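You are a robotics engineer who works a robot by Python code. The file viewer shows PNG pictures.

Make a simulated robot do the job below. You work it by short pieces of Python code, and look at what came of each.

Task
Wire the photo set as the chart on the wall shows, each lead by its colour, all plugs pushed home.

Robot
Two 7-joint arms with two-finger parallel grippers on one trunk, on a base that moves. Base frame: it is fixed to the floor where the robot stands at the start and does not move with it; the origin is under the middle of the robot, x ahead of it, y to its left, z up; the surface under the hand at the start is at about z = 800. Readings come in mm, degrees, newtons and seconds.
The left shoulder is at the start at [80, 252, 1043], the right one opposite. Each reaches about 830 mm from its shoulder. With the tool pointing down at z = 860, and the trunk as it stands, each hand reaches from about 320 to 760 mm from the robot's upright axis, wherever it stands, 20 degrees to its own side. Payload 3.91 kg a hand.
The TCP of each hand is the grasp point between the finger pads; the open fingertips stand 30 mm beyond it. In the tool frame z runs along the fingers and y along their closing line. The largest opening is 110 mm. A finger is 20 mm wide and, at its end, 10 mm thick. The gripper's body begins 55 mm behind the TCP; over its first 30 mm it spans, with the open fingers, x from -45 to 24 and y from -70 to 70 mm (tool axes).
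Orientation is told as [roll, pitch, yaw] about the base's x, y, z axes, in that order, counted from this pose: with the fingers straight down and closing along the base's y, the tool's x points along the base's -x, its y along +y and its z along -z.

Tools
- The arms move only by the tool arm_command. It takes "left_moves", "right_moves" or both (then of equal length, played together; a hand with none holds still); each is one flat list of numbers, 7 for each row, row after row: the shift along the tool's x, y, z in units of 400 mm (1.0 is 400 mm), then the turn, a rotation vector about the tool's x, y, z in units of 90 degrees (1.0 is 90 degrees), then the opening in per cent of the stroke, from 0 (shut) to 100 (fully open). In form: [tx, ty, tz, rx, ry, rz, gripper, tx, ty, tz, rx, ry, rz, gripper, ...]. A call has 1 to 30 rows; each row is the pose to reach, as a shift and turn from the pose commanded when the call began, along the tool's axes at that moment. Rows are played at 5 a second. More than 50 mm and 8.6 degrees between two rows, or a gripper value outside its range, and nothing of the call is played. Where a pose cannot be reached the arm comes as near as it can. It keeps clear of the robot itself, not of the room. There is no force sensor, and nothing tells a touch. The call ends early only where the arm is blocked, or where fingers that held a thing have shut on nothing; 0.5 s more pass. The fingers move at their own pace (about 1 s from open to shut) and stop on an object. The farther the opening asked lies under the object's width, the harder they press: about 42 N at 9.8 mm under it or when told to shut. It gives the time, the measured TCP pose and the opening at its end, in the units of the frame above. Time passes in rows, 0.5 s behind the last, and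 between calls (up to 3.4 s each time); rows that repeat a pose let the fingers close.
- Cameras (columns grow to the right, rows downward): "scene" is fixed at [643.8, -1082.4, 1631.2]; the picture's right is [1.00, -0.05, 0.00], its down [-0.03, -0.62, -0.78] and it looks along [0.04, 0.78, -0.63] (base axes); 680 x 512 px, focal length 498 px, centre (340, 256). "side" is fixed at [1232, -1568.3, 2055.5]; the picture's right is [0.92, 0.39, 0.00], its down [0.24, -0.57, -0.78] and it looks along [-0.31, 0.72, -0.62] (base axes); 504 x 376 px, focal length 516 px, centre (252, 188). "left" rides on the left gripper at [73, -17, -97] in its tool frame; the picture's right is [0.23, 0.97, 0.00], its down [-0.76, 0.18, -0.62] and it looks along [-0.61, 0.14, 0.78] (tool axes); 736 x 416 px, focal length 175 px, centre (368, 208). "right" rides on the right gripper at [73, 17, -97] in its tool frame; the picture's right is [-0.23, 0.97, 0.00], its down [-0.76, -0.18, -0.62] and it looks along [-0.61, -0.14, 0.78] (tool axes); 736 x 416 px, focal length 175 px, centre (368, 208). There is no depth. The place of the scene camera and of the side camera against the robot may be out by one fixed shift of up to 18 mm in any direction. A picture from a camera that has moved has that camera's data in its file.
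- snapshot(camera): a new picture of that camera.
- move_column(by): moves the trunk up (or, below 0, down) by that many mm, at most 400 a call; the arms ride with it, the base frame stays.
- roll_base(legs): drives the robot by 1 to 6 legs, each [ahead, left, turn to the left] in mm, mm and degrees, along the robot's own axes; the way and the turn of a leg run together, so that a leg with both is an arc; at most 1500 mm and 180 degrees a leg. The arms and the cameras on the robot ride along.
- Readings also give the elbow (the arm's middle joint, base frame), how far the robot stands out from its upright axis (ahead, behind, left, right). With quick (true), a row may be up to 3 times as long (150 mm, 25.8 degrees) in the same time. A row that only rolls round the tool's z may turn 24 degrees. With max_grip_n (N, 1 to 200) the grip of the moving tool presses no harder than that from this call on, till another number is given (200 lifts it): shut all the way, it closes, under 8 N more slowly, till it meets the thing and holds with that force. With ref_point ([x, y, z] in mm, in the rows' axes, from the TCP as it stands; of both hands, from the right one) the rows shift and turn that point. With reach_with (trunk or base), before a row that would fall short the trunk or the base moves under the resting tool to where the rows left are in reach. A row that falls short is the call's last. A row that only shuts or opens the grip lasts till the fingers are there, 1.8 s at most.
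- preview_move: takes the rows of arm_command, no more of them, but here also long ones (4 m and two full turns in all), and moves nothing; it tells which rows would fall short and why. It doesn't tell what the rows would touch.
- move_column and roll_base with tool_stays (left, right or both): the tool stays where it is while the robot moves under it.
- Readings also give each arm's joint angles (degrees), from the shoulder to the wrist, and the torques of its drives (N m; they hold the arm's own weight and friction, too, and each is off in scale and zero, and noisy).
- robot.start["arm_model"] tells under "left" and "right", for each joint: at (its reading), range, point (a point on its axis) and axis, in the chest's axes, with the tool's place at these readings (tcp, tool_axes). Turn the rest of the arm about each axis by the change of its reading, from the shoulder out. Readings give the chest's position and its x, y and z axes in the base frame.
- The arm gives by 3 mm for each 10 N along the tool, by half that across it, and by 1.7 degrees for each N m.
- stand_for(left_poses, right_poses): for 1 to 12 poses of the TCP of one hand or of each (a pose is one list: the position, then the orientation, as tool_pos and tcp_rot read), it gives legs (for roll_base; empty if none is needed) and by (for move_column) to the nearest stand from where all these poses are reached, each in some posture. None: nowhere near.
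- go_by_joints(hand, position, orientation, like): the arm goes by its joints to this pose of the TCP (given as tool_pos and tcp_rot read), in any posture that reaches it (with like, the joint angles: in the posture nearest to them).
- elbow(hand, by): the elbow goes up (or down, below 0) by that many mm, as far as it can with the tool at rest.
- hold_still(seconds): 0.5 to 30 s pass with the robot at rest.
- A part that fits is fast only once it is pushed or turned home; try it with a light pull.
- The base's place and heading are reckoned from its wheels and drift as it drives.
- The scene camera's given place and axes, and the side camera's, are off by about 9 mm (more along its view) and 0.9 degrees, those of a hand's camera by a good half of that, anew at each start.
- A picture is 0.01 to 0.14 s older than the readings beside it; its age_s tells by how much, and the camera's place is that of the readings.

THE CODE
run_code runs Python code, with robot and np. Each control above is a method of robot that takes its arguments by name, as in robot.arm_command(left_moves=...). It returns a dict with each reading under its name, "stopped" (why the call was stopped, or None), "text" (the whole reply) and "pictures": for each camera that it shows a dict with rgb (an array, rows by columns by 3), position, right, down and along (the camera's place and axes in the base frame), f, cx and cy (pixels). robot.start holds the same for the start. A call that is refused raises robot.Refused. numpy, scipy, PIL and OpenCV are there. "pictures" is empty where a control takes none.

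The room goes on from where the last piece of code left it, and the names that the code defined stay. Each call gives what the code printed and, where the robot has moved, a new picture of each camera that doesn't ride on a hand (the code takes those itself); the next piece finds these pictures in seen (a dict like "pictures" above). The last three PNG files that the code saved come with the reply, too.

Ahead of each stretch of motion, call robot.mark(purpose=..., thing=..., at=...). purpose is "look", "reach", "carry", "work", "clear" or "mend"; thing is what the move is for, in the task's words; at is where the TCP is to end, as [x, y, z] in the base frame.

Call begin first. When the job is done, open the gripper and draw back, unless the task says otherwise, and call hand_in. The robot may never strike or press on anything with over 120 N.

Request:
begin()

```text
The code runs in /workdir/runs/start0.
time: 0.0
left_tool_pos: [452.0, 212.4, 1026.7]
left_tcp_rot: [0.0, 0.0, 0.2]
left_finger_gap: 110.1
left_joint angles: [128.4, 43.9, -64.7, 111.1, 104.9, -115.2, 71.5]
left_joint torques: [13.08, -0.82, 7.75, -2.06, -0.11, 0.16, 0.04]
left_elbow: [334.4, 464.6, 1077.9]
right_tool_pos: [559.4, -238.4, 1017.3]
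right_tcp_rot: [0.0, 0.0, 0.1]
right_finger_gap: 110.0
right_joint angles: [127.7, 37.5, -67.6, 86.5, -87.9, 115.2, -129.8]
right_joint torques: [18.73, -1.36, 7.2, -0.14, 0.08, 0.01, 0.05]
right_elbow: [360.2, -432.4, 1074.3]
trunk travel left (down, up): [-305.0, 210.0]
robot x, y, heading: [-1.8, 0.3, -0.2]
stands out: [612.0, 315.0, 538.0, 511.0]
chest position: [61.8, 0.3, 1054.2]
chest axes: [[0.8352, 0.0, -0.5499], [0.0, 1.0, 0.0], [0.5499, 0.0, 0.8352]]
at 0 s; pictures: scene, side
```

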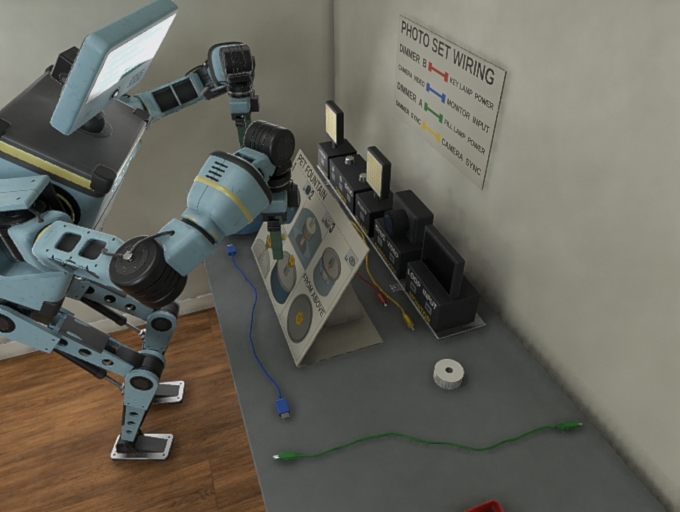

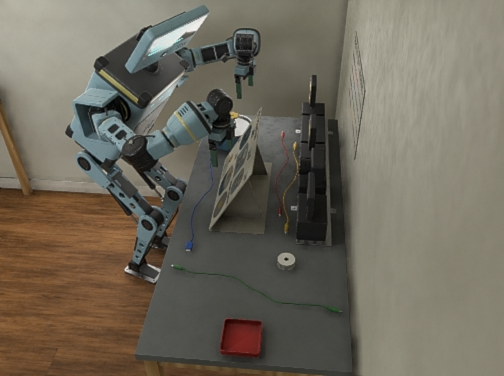

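```python
from PIL import Image
import cv2
print(robot.start.keys())
print(robot.start['arm_model'])
P={}
for c in ['scene','side','left','right']:
    r=robot.snapshot(camera=c)
    P[c]=r['pictures'][c]
    print(c,{k:v for k,v in P[c].items() if k!='rgb'})
def save(p,name,s=2,box=None):
    im=Image.fromarray(p['rgb'] if isinstance(p,dict) else p)
    if box: im=im.crop(box)
    im=im.resize((int(im.width*s),int(im.height*s)),Image.LANCZOS); im.save(name)
save(P['left'],'l.png');save(P['right'],'r.png');save(P['scene'],'s.png',2.5)
```

```text
dict_keys(['stopped', 'text', 'time', 'left_tool_pos', 'left_tcp_rot', 'left_finger_gap', 'left_joint angles', 'left_joint torques', 'left_elbow', 'right_tool_pos', 'right_tcp_rot', 'right_finger_gap', 'right_joint angles', 'right_joint torques', 'right_elbow', 'trunk travel left (down, up)', 'robot x, y, heading', 'stands out', 'chest position', 'chest axes', 'pictures', 'arm_model'])
{'left': {'at': [128.41, 43.89, -64.71, 111.13, 104.88, -115.17, 71.5], 'range': [[-66.0, 170.0], [-23.0, 147.0], [-147.0, 147.0], [2.0, 144.0], [-164.0, 164.0], [-115.0, 115.0], [-172.0, 172.0]], 'point': [[20.0, 182.0, 0.0], [20.0, 252.0, 0.0], [76.4, 321.2, 44.7], [214.7, 463.2, 170.7], [233.7, 391.2, 241.6], [235.1, 212.0, 349.0], [265.4, 212.0, 303.1]], 'axis': [[0.0, -1.0, 0.0], [-0.6212, 0.0, 0.7836], [-0.5648, -0.6932, -0.4477], [0.7938, -0.3079, -0.5245], [-0.0069, 0.8578, -0.514], [-0.7917, -0.3187, -0.5212], [-0.55, 0.0002, 0.8352]], 'slides': [False, False, False, False, False, False, False], 'tcp': [339.6, 212.0, 190.3], 'tool_axes': [[-0.8352, -0.0015, -0.55], [-0.0011, 1.0, -0.001], [0.55, -0.0002, -0.8352]]}, 'right': {'at': [127.71, 37.49, -67.6, 86.52, -87.86, 115.16, -129.82], 'range': [[-66.0, 170.0], [-23.0, 147.0], [-147.0,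 147.0], [2.0, 144.0], [-164.0, 164.0], [-115.0, 115.0], [-172.0, 172.0]], 'point': [[20.0, -182.0, 0.0], [20.0, -252.0, 0.0], [82.7, -312.8, 48.5], [235.3, -432.6, 180.9], [278.2, -383.8, 260.5], [330.4, -238.5, 401.3], [360.7, -238.6, 355.4]], 'axis': [[0.0, -1.0, 0.0], [0.6117, 0.0, -0.7911], [0.6277, -0.6087, 0.4853], [-0.749, -0.3023, 0.5896], [0.2499, 0.6953, 0.6739], [-0.6412, 0.6403, -0.4229], [0.5505, -0.0001, -0.8348]], 'slides': [False, False, False, False, False, False, False], 'tcp': [435.0, -238.6, 242.7], 'tool_axes': [[-0.8348, 0.0, -0.5505], [0.0001, 1.0, -0.0001], [0.5505, -0.0001, -0.8348]]}}
scene {'position': array([  643.8, -1082.4,  1631.2]), 'right': array([ 0.9986, -0.0525,  0.    ]), 'down': array([-0.0328, -0.6243, -0.7805]), 'along': array([ 0.041 ,  0.7794, -0.6252]), 'f': 498.5, 'cx': 340.0, 'cy': 256.0, 'age_s': 0.036}
side {'position': array([ 1232. , -1568.3,  2055.5]), 'right': array([0.9205, 0.3907, 0.    ]), 'down': array([ 0.2421, -0.5704, -0.7848]), 'along': array([-0.3067,  0.7224, -0.6197]), 'f': 516.5, 'cx': 252.0, 'cy': 188.0, 'age_s': 0.023}
left {'position': array([ 377.7,  193.6, 1123.7]), 'right': array([-2.278e-01,  9.737e-01,  5.000e-04]), 'down': array([0.7619, 0.178 , 0.6227]), 'along': array([ 0.6063,  0.1421, -0.7825]), 'f': 174.6, 'cx': 368.0, 'cy': 208.0, 'age_s': 0.05}
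right {'position': array([ 486.4, -221.5, 1114.5]), 'right': array([ 2.277e-01,  9.737e-01, -1.000e-04]), 'down': array([ 0.7611, -0.178 ,  0.6238]), 'along': array([ 0.6074, -0.1421, -0.7815]), 'f': 174.6, 'cx': 368.0, 'cy': 208.0, 'age_s': 0.03}
at 0 s; pictures: l.png, r.png, s.png
```

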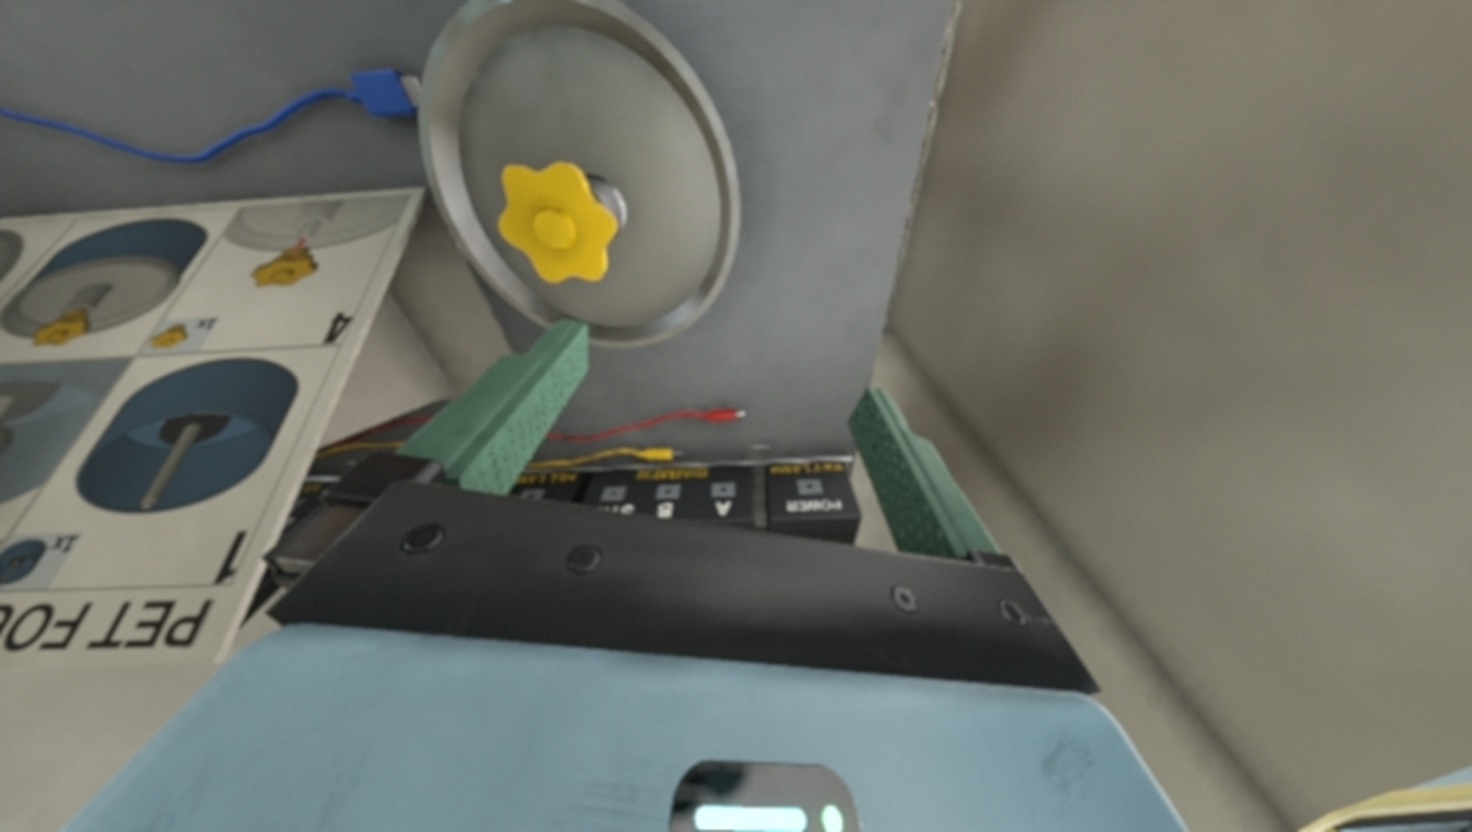

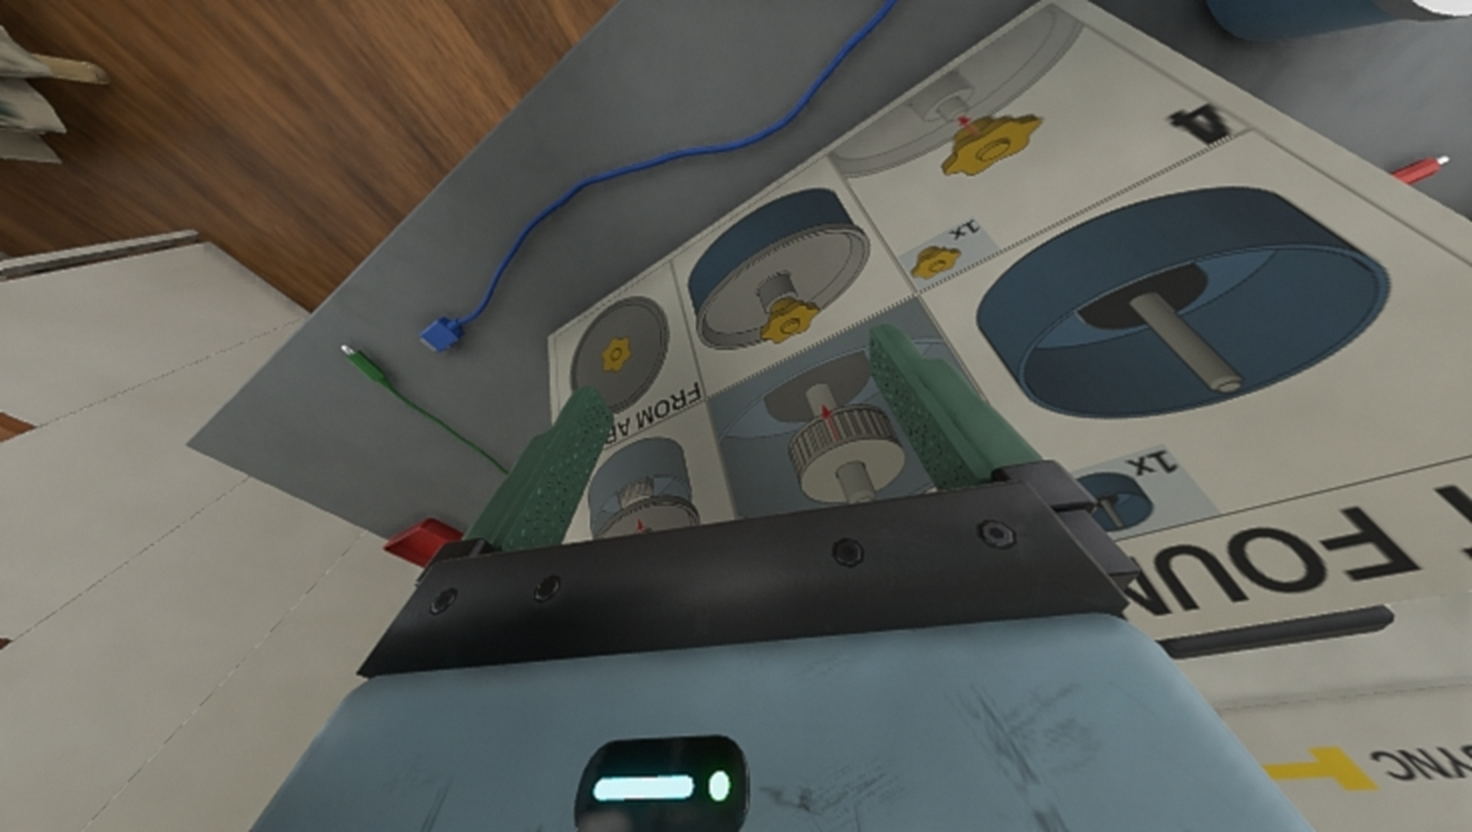

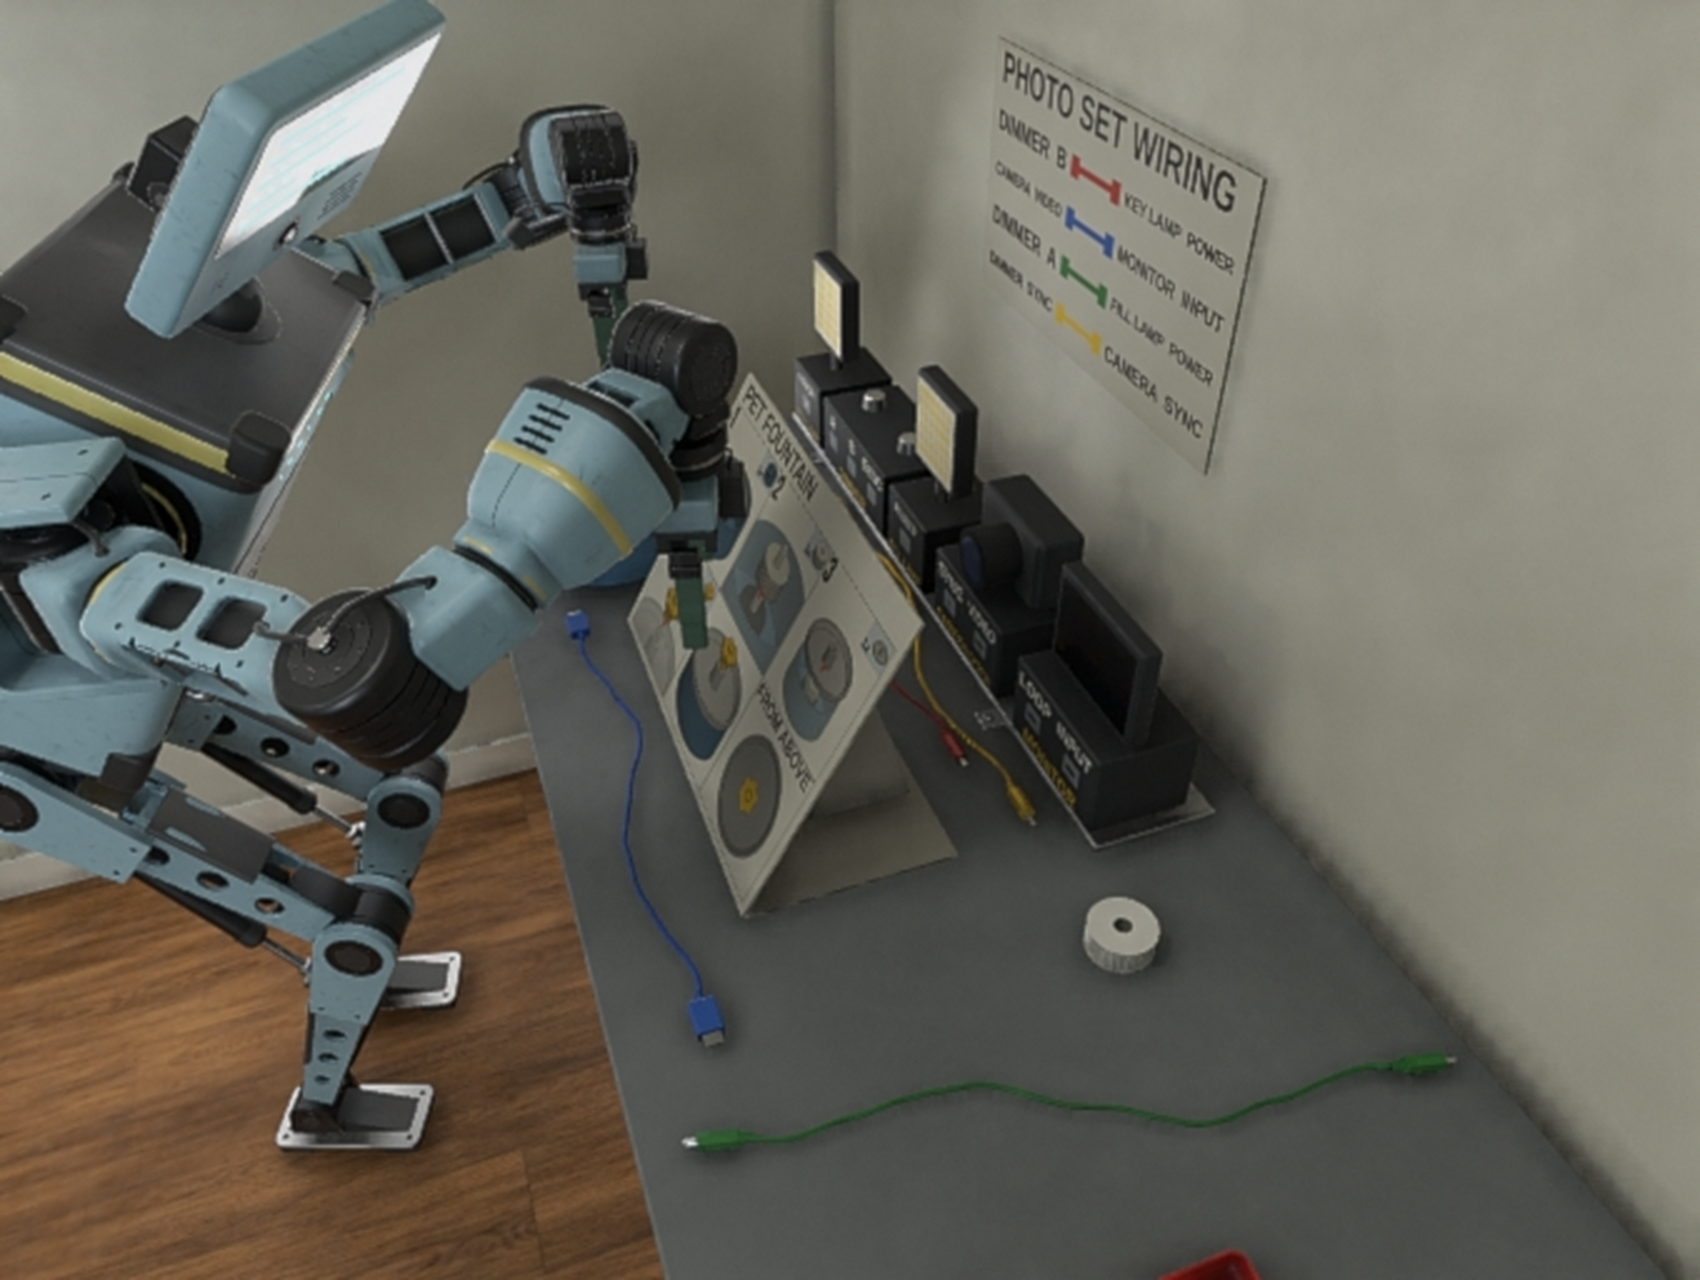

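```python
def avg(c,n=8):
    ps=[robot.snapshot(camera=c)['pictures'][c] for i in range(n)]
    p=dict(ps[-1]); p['rgb']=np.clip(np.mean([q['rgb'].astype(float) for q in ps],0)+.5,0,255).astype(np.uint8)
    return p
for c in P: P[c]=avg(c)
P0=dict(P)
save(P['side'],'a.png',5,(130,60,380,376))
def bright(p,g=0.6):
    a=p['rgb'] if isinstance(p,dict) else p
    return (255*(a/255.)**g).astype(np.uint8)
save(bright(P['scene']),'b.png',6,(290,90,510,360))
save(P['scene'],'c.png',7,(385,5,520,195))
print(robot.snapshot(camera='side')['text'])
```

```text
taken
at 0 s; pictures: a.png, b.png, c.png
```

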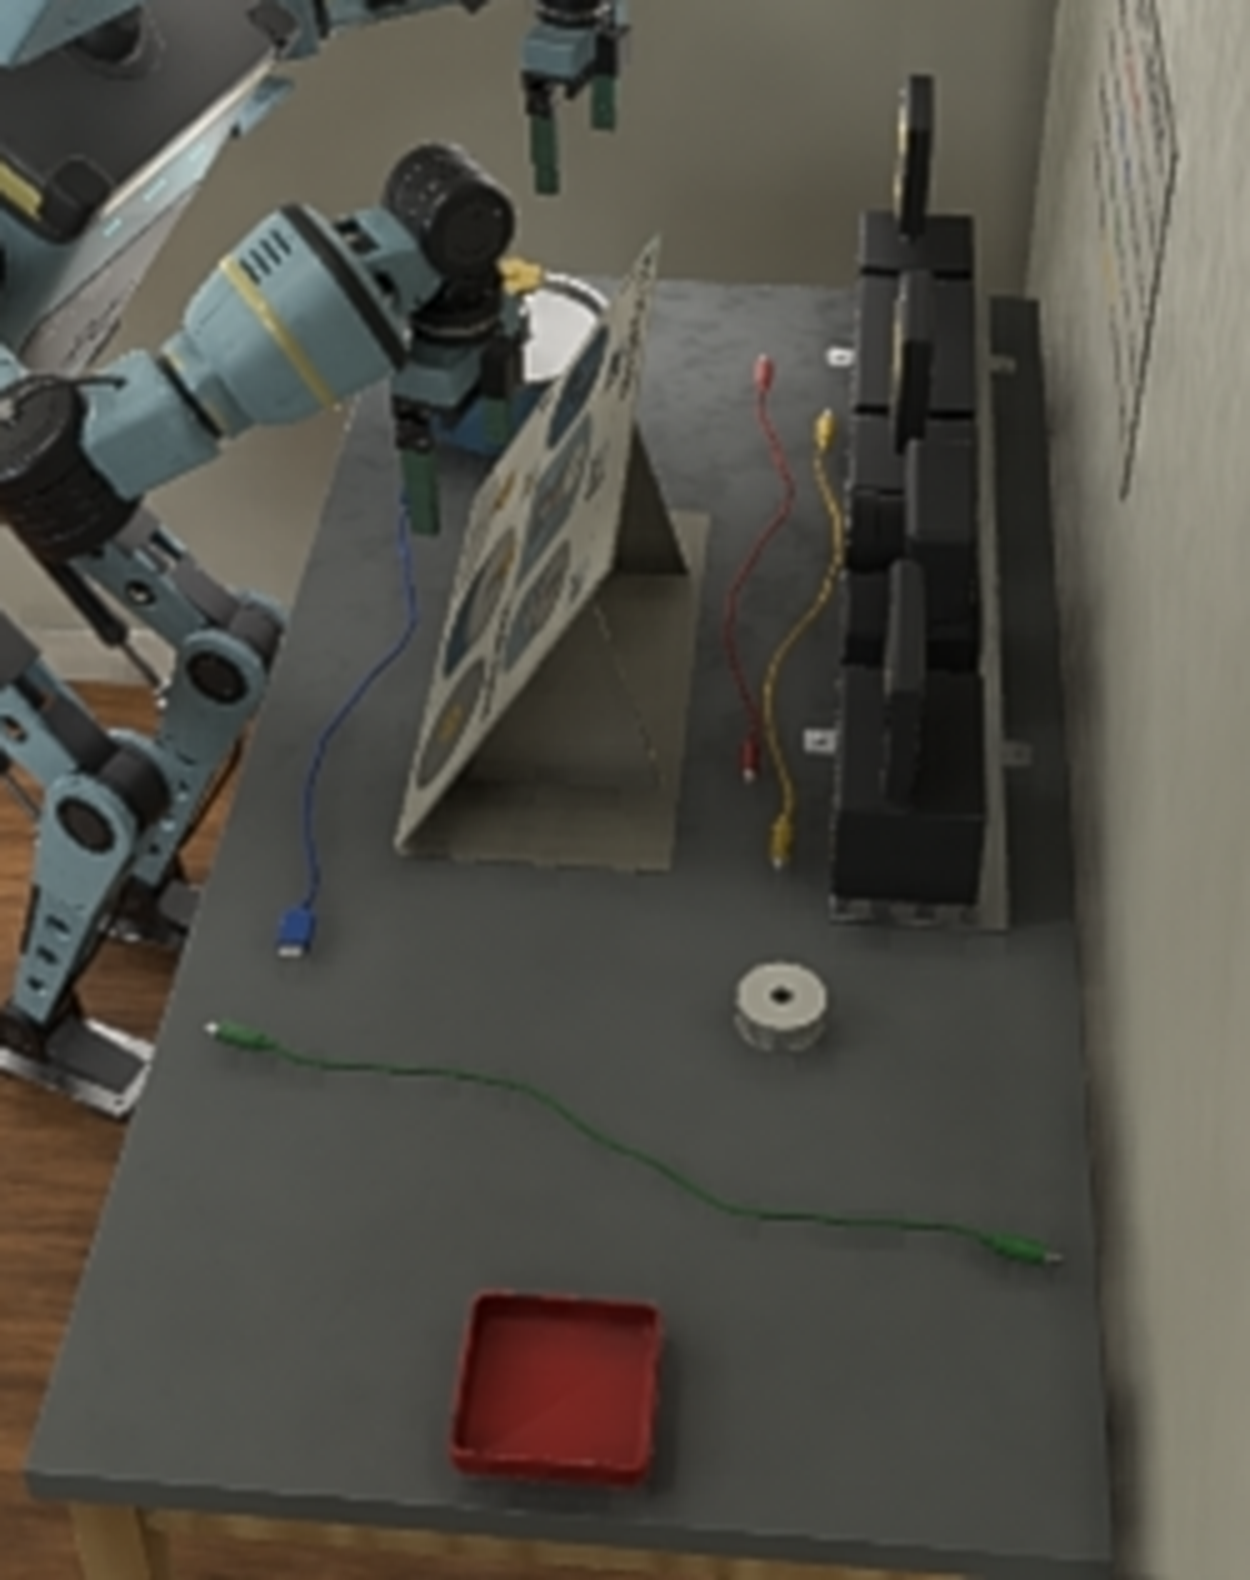

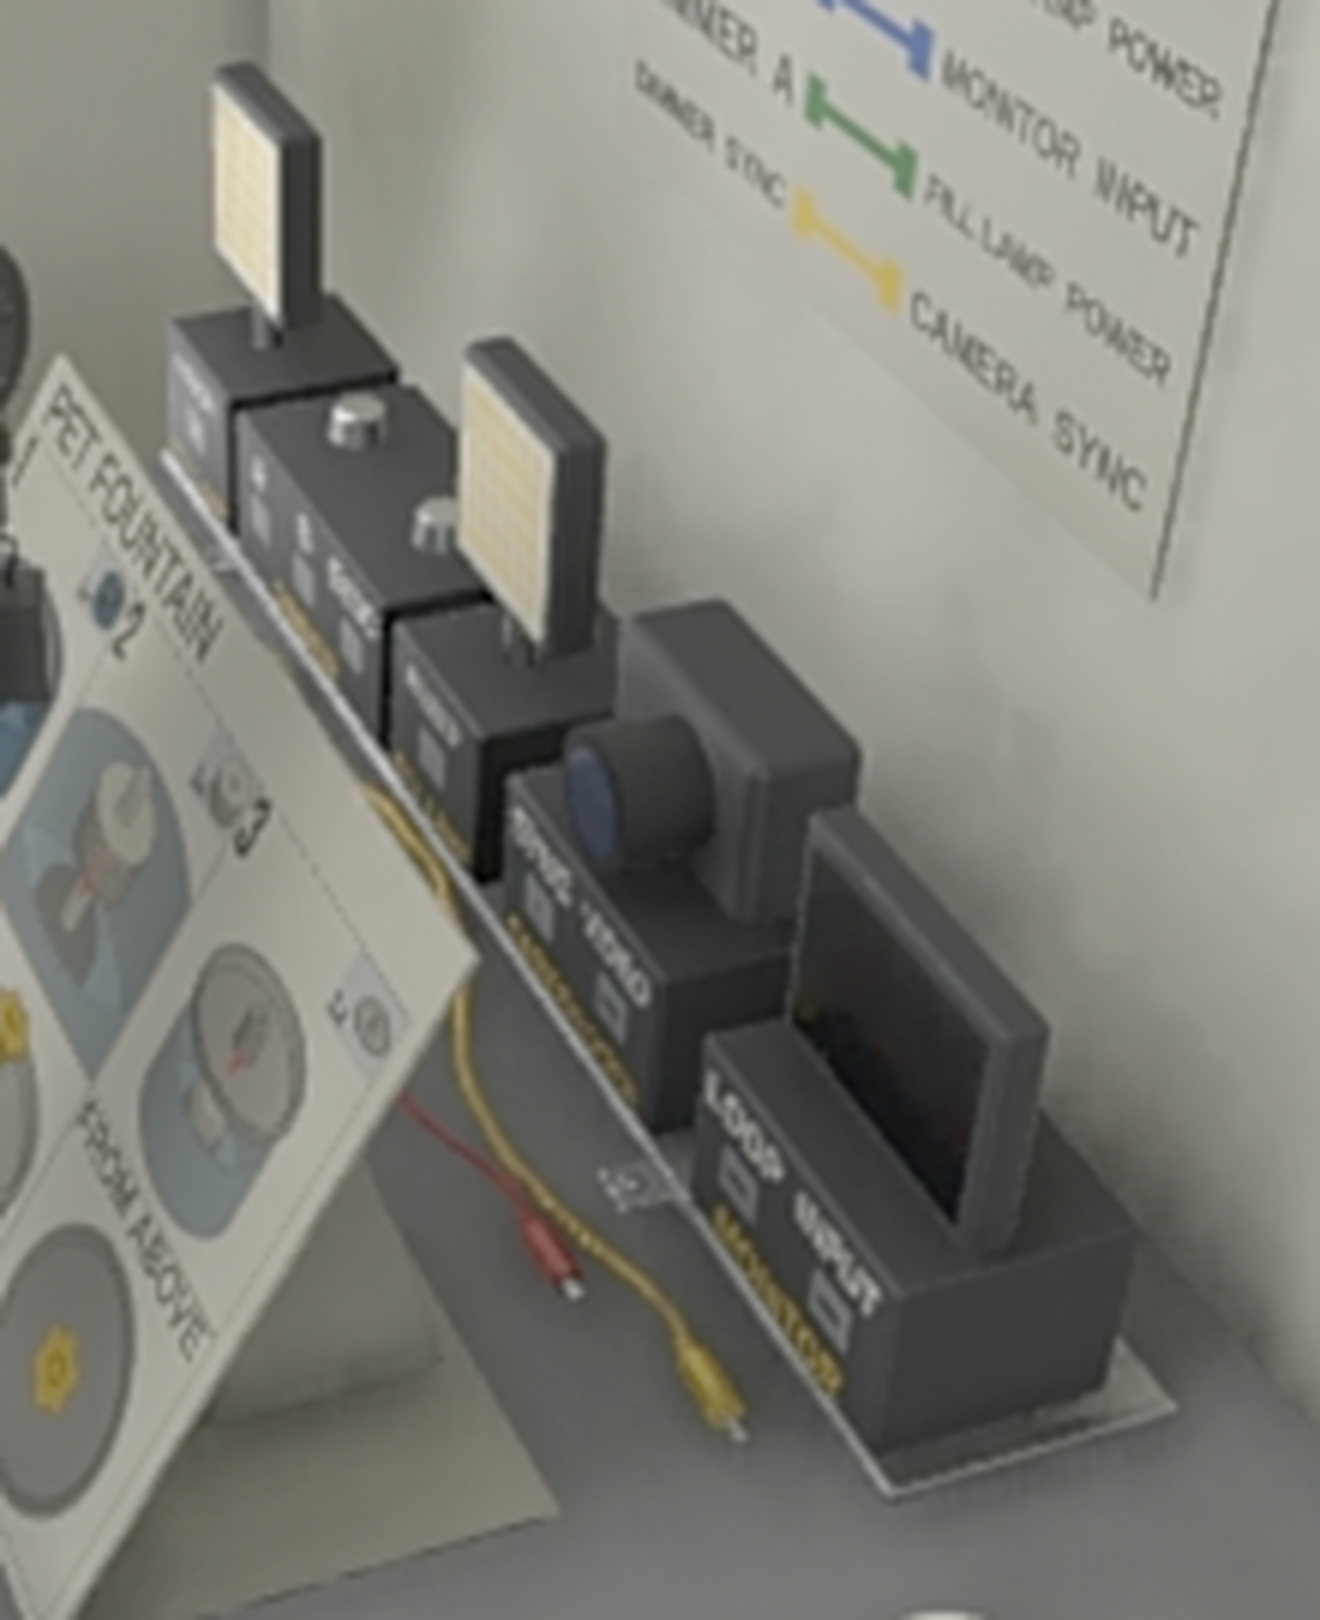

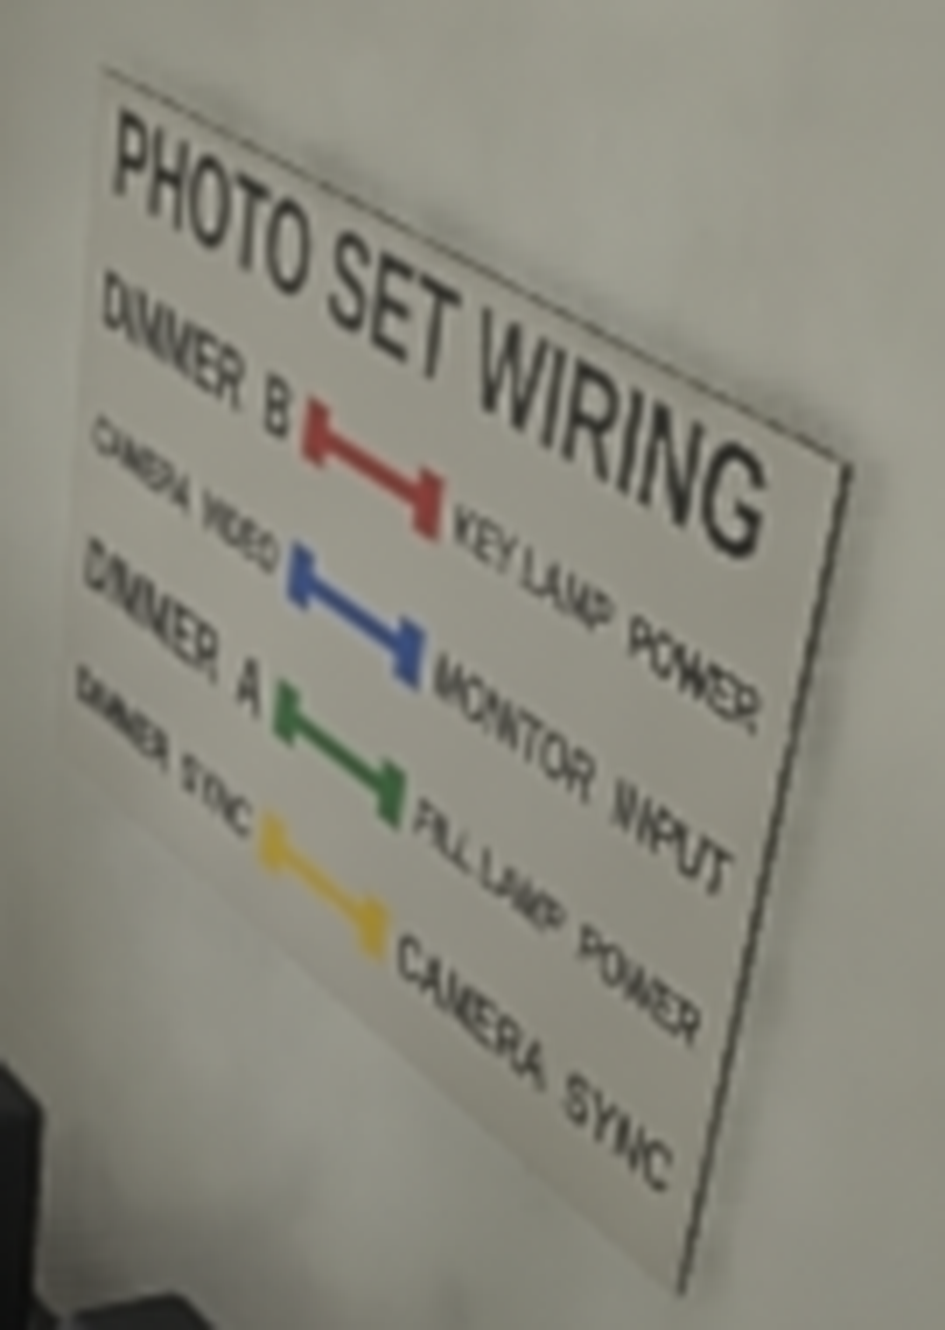

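```python
np.set_printoptions(precision=1,suppress=True,linewidth=160)
def ray(p,u,v):
    d=p['along']+p['right']*(u-p['cx'])/p['f']+p['down']*(v-p['cy'])/p['f']
    return np.array(p['position'],float),d/np.linalg.norm(d)
def onz(p,u,v,z):
    o,d=ray(p,u,v); return o+d*(z-o[2])/d[2]
def tri(obs):
    A=np.zeros((3,3));b=np.zeros(3);R=[]
    for p,u,v in obs:
        o,d=ray(p,u,v);M=np.eye(3)-np.outer(d,d);A+=M;b+=M@o;R.append((M,o))
    x=np.linalg.solve(A,b)
    return x,np.array([np.linalg.norm(M@(x-o)) for M,o in R])
def proj(p,X):
    d=np.array(X,float)-p['position']
    return np.stack([p['cx']+p['f']*(d@p['right'])/(d@p['along']),p['cy']+p['f']*(d@p['down'])/(d@p['along'])],-1)
S=lambda u,v:('scene',u/2.5,v/2.5)
B=lambda u,v:('scene',u/6+290,v/6+90)
A=lambda u,v:('side',u/5+130,v/5+60)
L=lambda u,v:('left',u/2,v/2)
Rr=lambda u,v:('right',u/2,v/2)
pts={'bd_fr':[S(743,916),A(398,852),Rr(549,335)],
'bd_br':[B(560,1512),A(669,869)],
'bd_tr':[B(478,962),A(614,568)],
'bd_tl':[B(60,352),A(660,232),L(218,662)],
'bd_fl':[S(627,620),L(424,188)],
'pl_fr':[B(890,1497),A(831,920)],
'pl_br':[B(1175,1408),A(1007,928)],
'pl_fl':[B(162,458),L(853,458)],
'blueR':[S(706,1016),A(296,927),Rr(441,333)],
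'blueL':[S(577,626),L(381,93)],
'gr1':[S(716,1140),A(238,1035),Rr(366,366)],
'gr1tip':[S(684,1142),A(207,1028),Rr(343,346)],
'gr2':[S(1425,1063),A(1020,1249)],
'redR':[B(548,1252),A(751,757)],
'redL':[A(764,375),L(722,415),Rr(1420,170)],
'redLtip':[A(764,355),L(745,413),Rr(1448,159)],
'yelR':[B(712,1390),A(781,838)],
'yelL':[A(825,430),L(658,454)],
'roll':[S(1123,925),A(781,996)],
'mon_tfr':[B(905,1293),A(840,812)],
'mon_tbr':[B(1140,1235),A(984,818)],
'key_tfl':[B(170,320),A(862,213)],
'knob':[A(518,272),L(553,229)],
}
for k,o in pts.items():
    x,e=tri([(P[c],u,v) for c,u,v in o]); print(k,x,e,[onz(P[c],u,v,803)[:2] for c,u,v in o])
```

```text
bd_fr [ 585.7 -419.2  823. ] [8.9 8.3 2.3] [array([ 589.8, -412.4]), array([ 568.5, -390.2]), array([ 590.3, -430.8])]
bd_br [ 771.  -388.2  850.8] [6.9 6.9] [array([ 776.9, -355.3]), array([ 751.9, -331.3])]
bd_tr [ 732.4 -388.5 1093.1] [6.1 6.1] [array([779.3, -29.7]), array([578.3, -20.2])]
bd_tl [ 597.5   26.  1080.8] [7.7 9.9 9.2] [array([585.7, 580.8]), array([405.5, 503.8]), array([1756.1, -901.8])]
bd_fl [459.9 -22.9 818.1] [2. 2.] [array([458.4,  -2.6]), array([461.9, -34. ])]
pl_fr [ 886.7 -386.3  847.5] [5.4 5.4] [array([ 898.5, -354.4]), array([ 873.6, -335. ])]
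pl_br [ 996.6 -351.4  850. ] [6. 6.] [array([1015.2, -316. ]), array([ 987.3, -295.2])]
pl_fl [644.  403.4 823.5] [2.1 2.1] [array([645.2, 445. ]), array([659.5, 415.6])]
blueR [ 559.3 -513.2  824.5] [9.3 9.7 2.9] [array([ 562.7, -507.8]), array([ 538. , -484.8]), array([ 564.9, -530.5])]
blueL [408.9 -32.4 819.9] [1.5 1.5] [array([405.5, -10.4]), array([409.1, -45.3])]
gr1 [ 571.1 -612.6  822.3] [8.7 9.9 4.2] [array([ 573.6, -610.6]), array([ 550.9, -588.2]), array([ 578.4, -632.3])]
gr1tip [ 549.  -614.1  822.4] [7.8 9.  3.7] [array([ 551. , -610.9]), array([ 529.1, -590.7]), array([ 554.6, -634.7])]
gr2 [1076.4 -601.   850.7] [4.5 4.5] [array([1100.3, -576.9]), array([1071. , -556.8])]
redR [ 781.8 -257.6  849.8] [6.9 6.9] [array([ 788.6, -218.8]), array([ 762.8, -196.1])]
redL [608.6 233.4 832.7] [12.5  3.  10.1] [array([589.3, 299.9]), array([628.5, 235.5]), array([618.3, 260.8])]
redLtip [602.5 255.5 832.5] [17.4  4.2 16. ] [array([577.6, 331.6]), array([619.4, 261. ]), array([614.8, 274.1])]
yelR [ 831.8 -335.7  854.9] [8.1 8.1] [array([ 842. , -297.5]), array([ 813.5, -270.4])]
yelL [682.5 175.4 838.3] [7.9 7.9] [array([669.3, 237.2]), array([709.7, 168.5])]
roll [ 885.4 -482.1  867.4] [5. 5.] [array([ 903.7, -438.2]), array([ 866.6, -416. ])]
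mon_tfr [ 883.9 -372.3  931.7] [4.6 4.6] [array([ 926.3, -249.4]), array([ 843.2, -227.8])]
mon_tbr [ 971.3 -344.3  931. ] [7.1 7.1] [array([1027.8, -221.4]), array([ 940.7, -193.3])]
key_tfl [649.5 373.5 932.7] [8.9 8.9] [array([653. , 620.5]), array([575.2, 617. ])]
knob [425.7 128.3 963.6] [2.7 2.7] [array([309.7, 379.4]), array([469. ,  60.4])]
at 0 s; pictures: none, as the robot has not moved
```

```python
from scipy.spatial.transform import Rotation as Rot
from PIL import ImageDraw
R0=np.diag([-1.,1,-1])
def rpy2R(rpy): return Rot.from_euler('xyz',rpy,degrees=True).as_matrix()@R0
def R2rpy(R): return Rot.from_matrix(R@R0.T).as_euler('xyz',degrees=True)
st=robot.start
def crop(p,box,s,marks=[],g=1.0,grid=10):
    a=p['rgb'] if isinstance(p,dict) else p
    im=Image.fromarray(bright(a,g)).crop(box); im=im.resize((im.width*s,im.height*s),Image.BICUBIC)
    d=ImageDraw.Draw(im)
    for u,v in marks:
        x,y=(u-box[0])*s,(v-box[1])*s; d.line([x-4,y,x+4,y],fill=(255,0,255)); d.line([x,y-4,x,y+4],fill=(255,0,255))
    if grid:
        for u in range(-(-box[0]//grid)*grid,box[2],grid):
            x=(u-box[0])*s; d.line([x,0,x,6],fill=(255,255,0)); d.text((x+2,6),str(u),fill=(255,255,0))
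        for v in range(-(-box[1]//grid)*grid,box[3],grid):
            y=(v-box[1])*s; d.line([0,y,6,y],fill=(255,255,0)); d.text((8,y-4),str(v),fill=(255,255,0))
    return im
for h in ['left','right']:
    R=rpy2R(st[h+'_tcp_rot']);t=np.array(st[h+'_tool_pos'])
    m=[proj(P[h],t+R@np.array([x,y,30])) for x in(-10,10) for y in(-65,-55,55,65)]
    crop(P[h],(220,130,520,290),5,m,0.8).save(h+'.png')
    print(h,R.T@(P[h]['position']-t),[np.round(R.T@P[h][k],4).tolist() for k in('right','down','along')])
r=robot.snapshot(camera='left');print(r.keys())
r=robot.preview_move(right_moves=[0,0,-0.3,0,0,0,100]);print(r)
crop(P['scene'],(0,150,280,480),4,[],0.8,20).save('a.png')
```

```text
left [ 74.4 -18.5 -97. ] [[0.2244, 0.9745, -0.0005], [-0.7625, 0.1753, -0.6227], [-0.6068, 0.14, 0.7825]]
right [ 73.   17.  -97.2] [[-0.2294, 0.9733, 0.0001], [-0.7608, -0.1793, -0.6238], [-0.6072, -0.1432, 0.7815]]
dict_keys(['stopped', 'text', 'taken', 'pictures'])
{'stopped': None, 'text': 'every row is in reach', 'every row is in reach': '', 'pictures': {}}
at 0 s; pictures: scene, side, left.png, right.png, a.png
```

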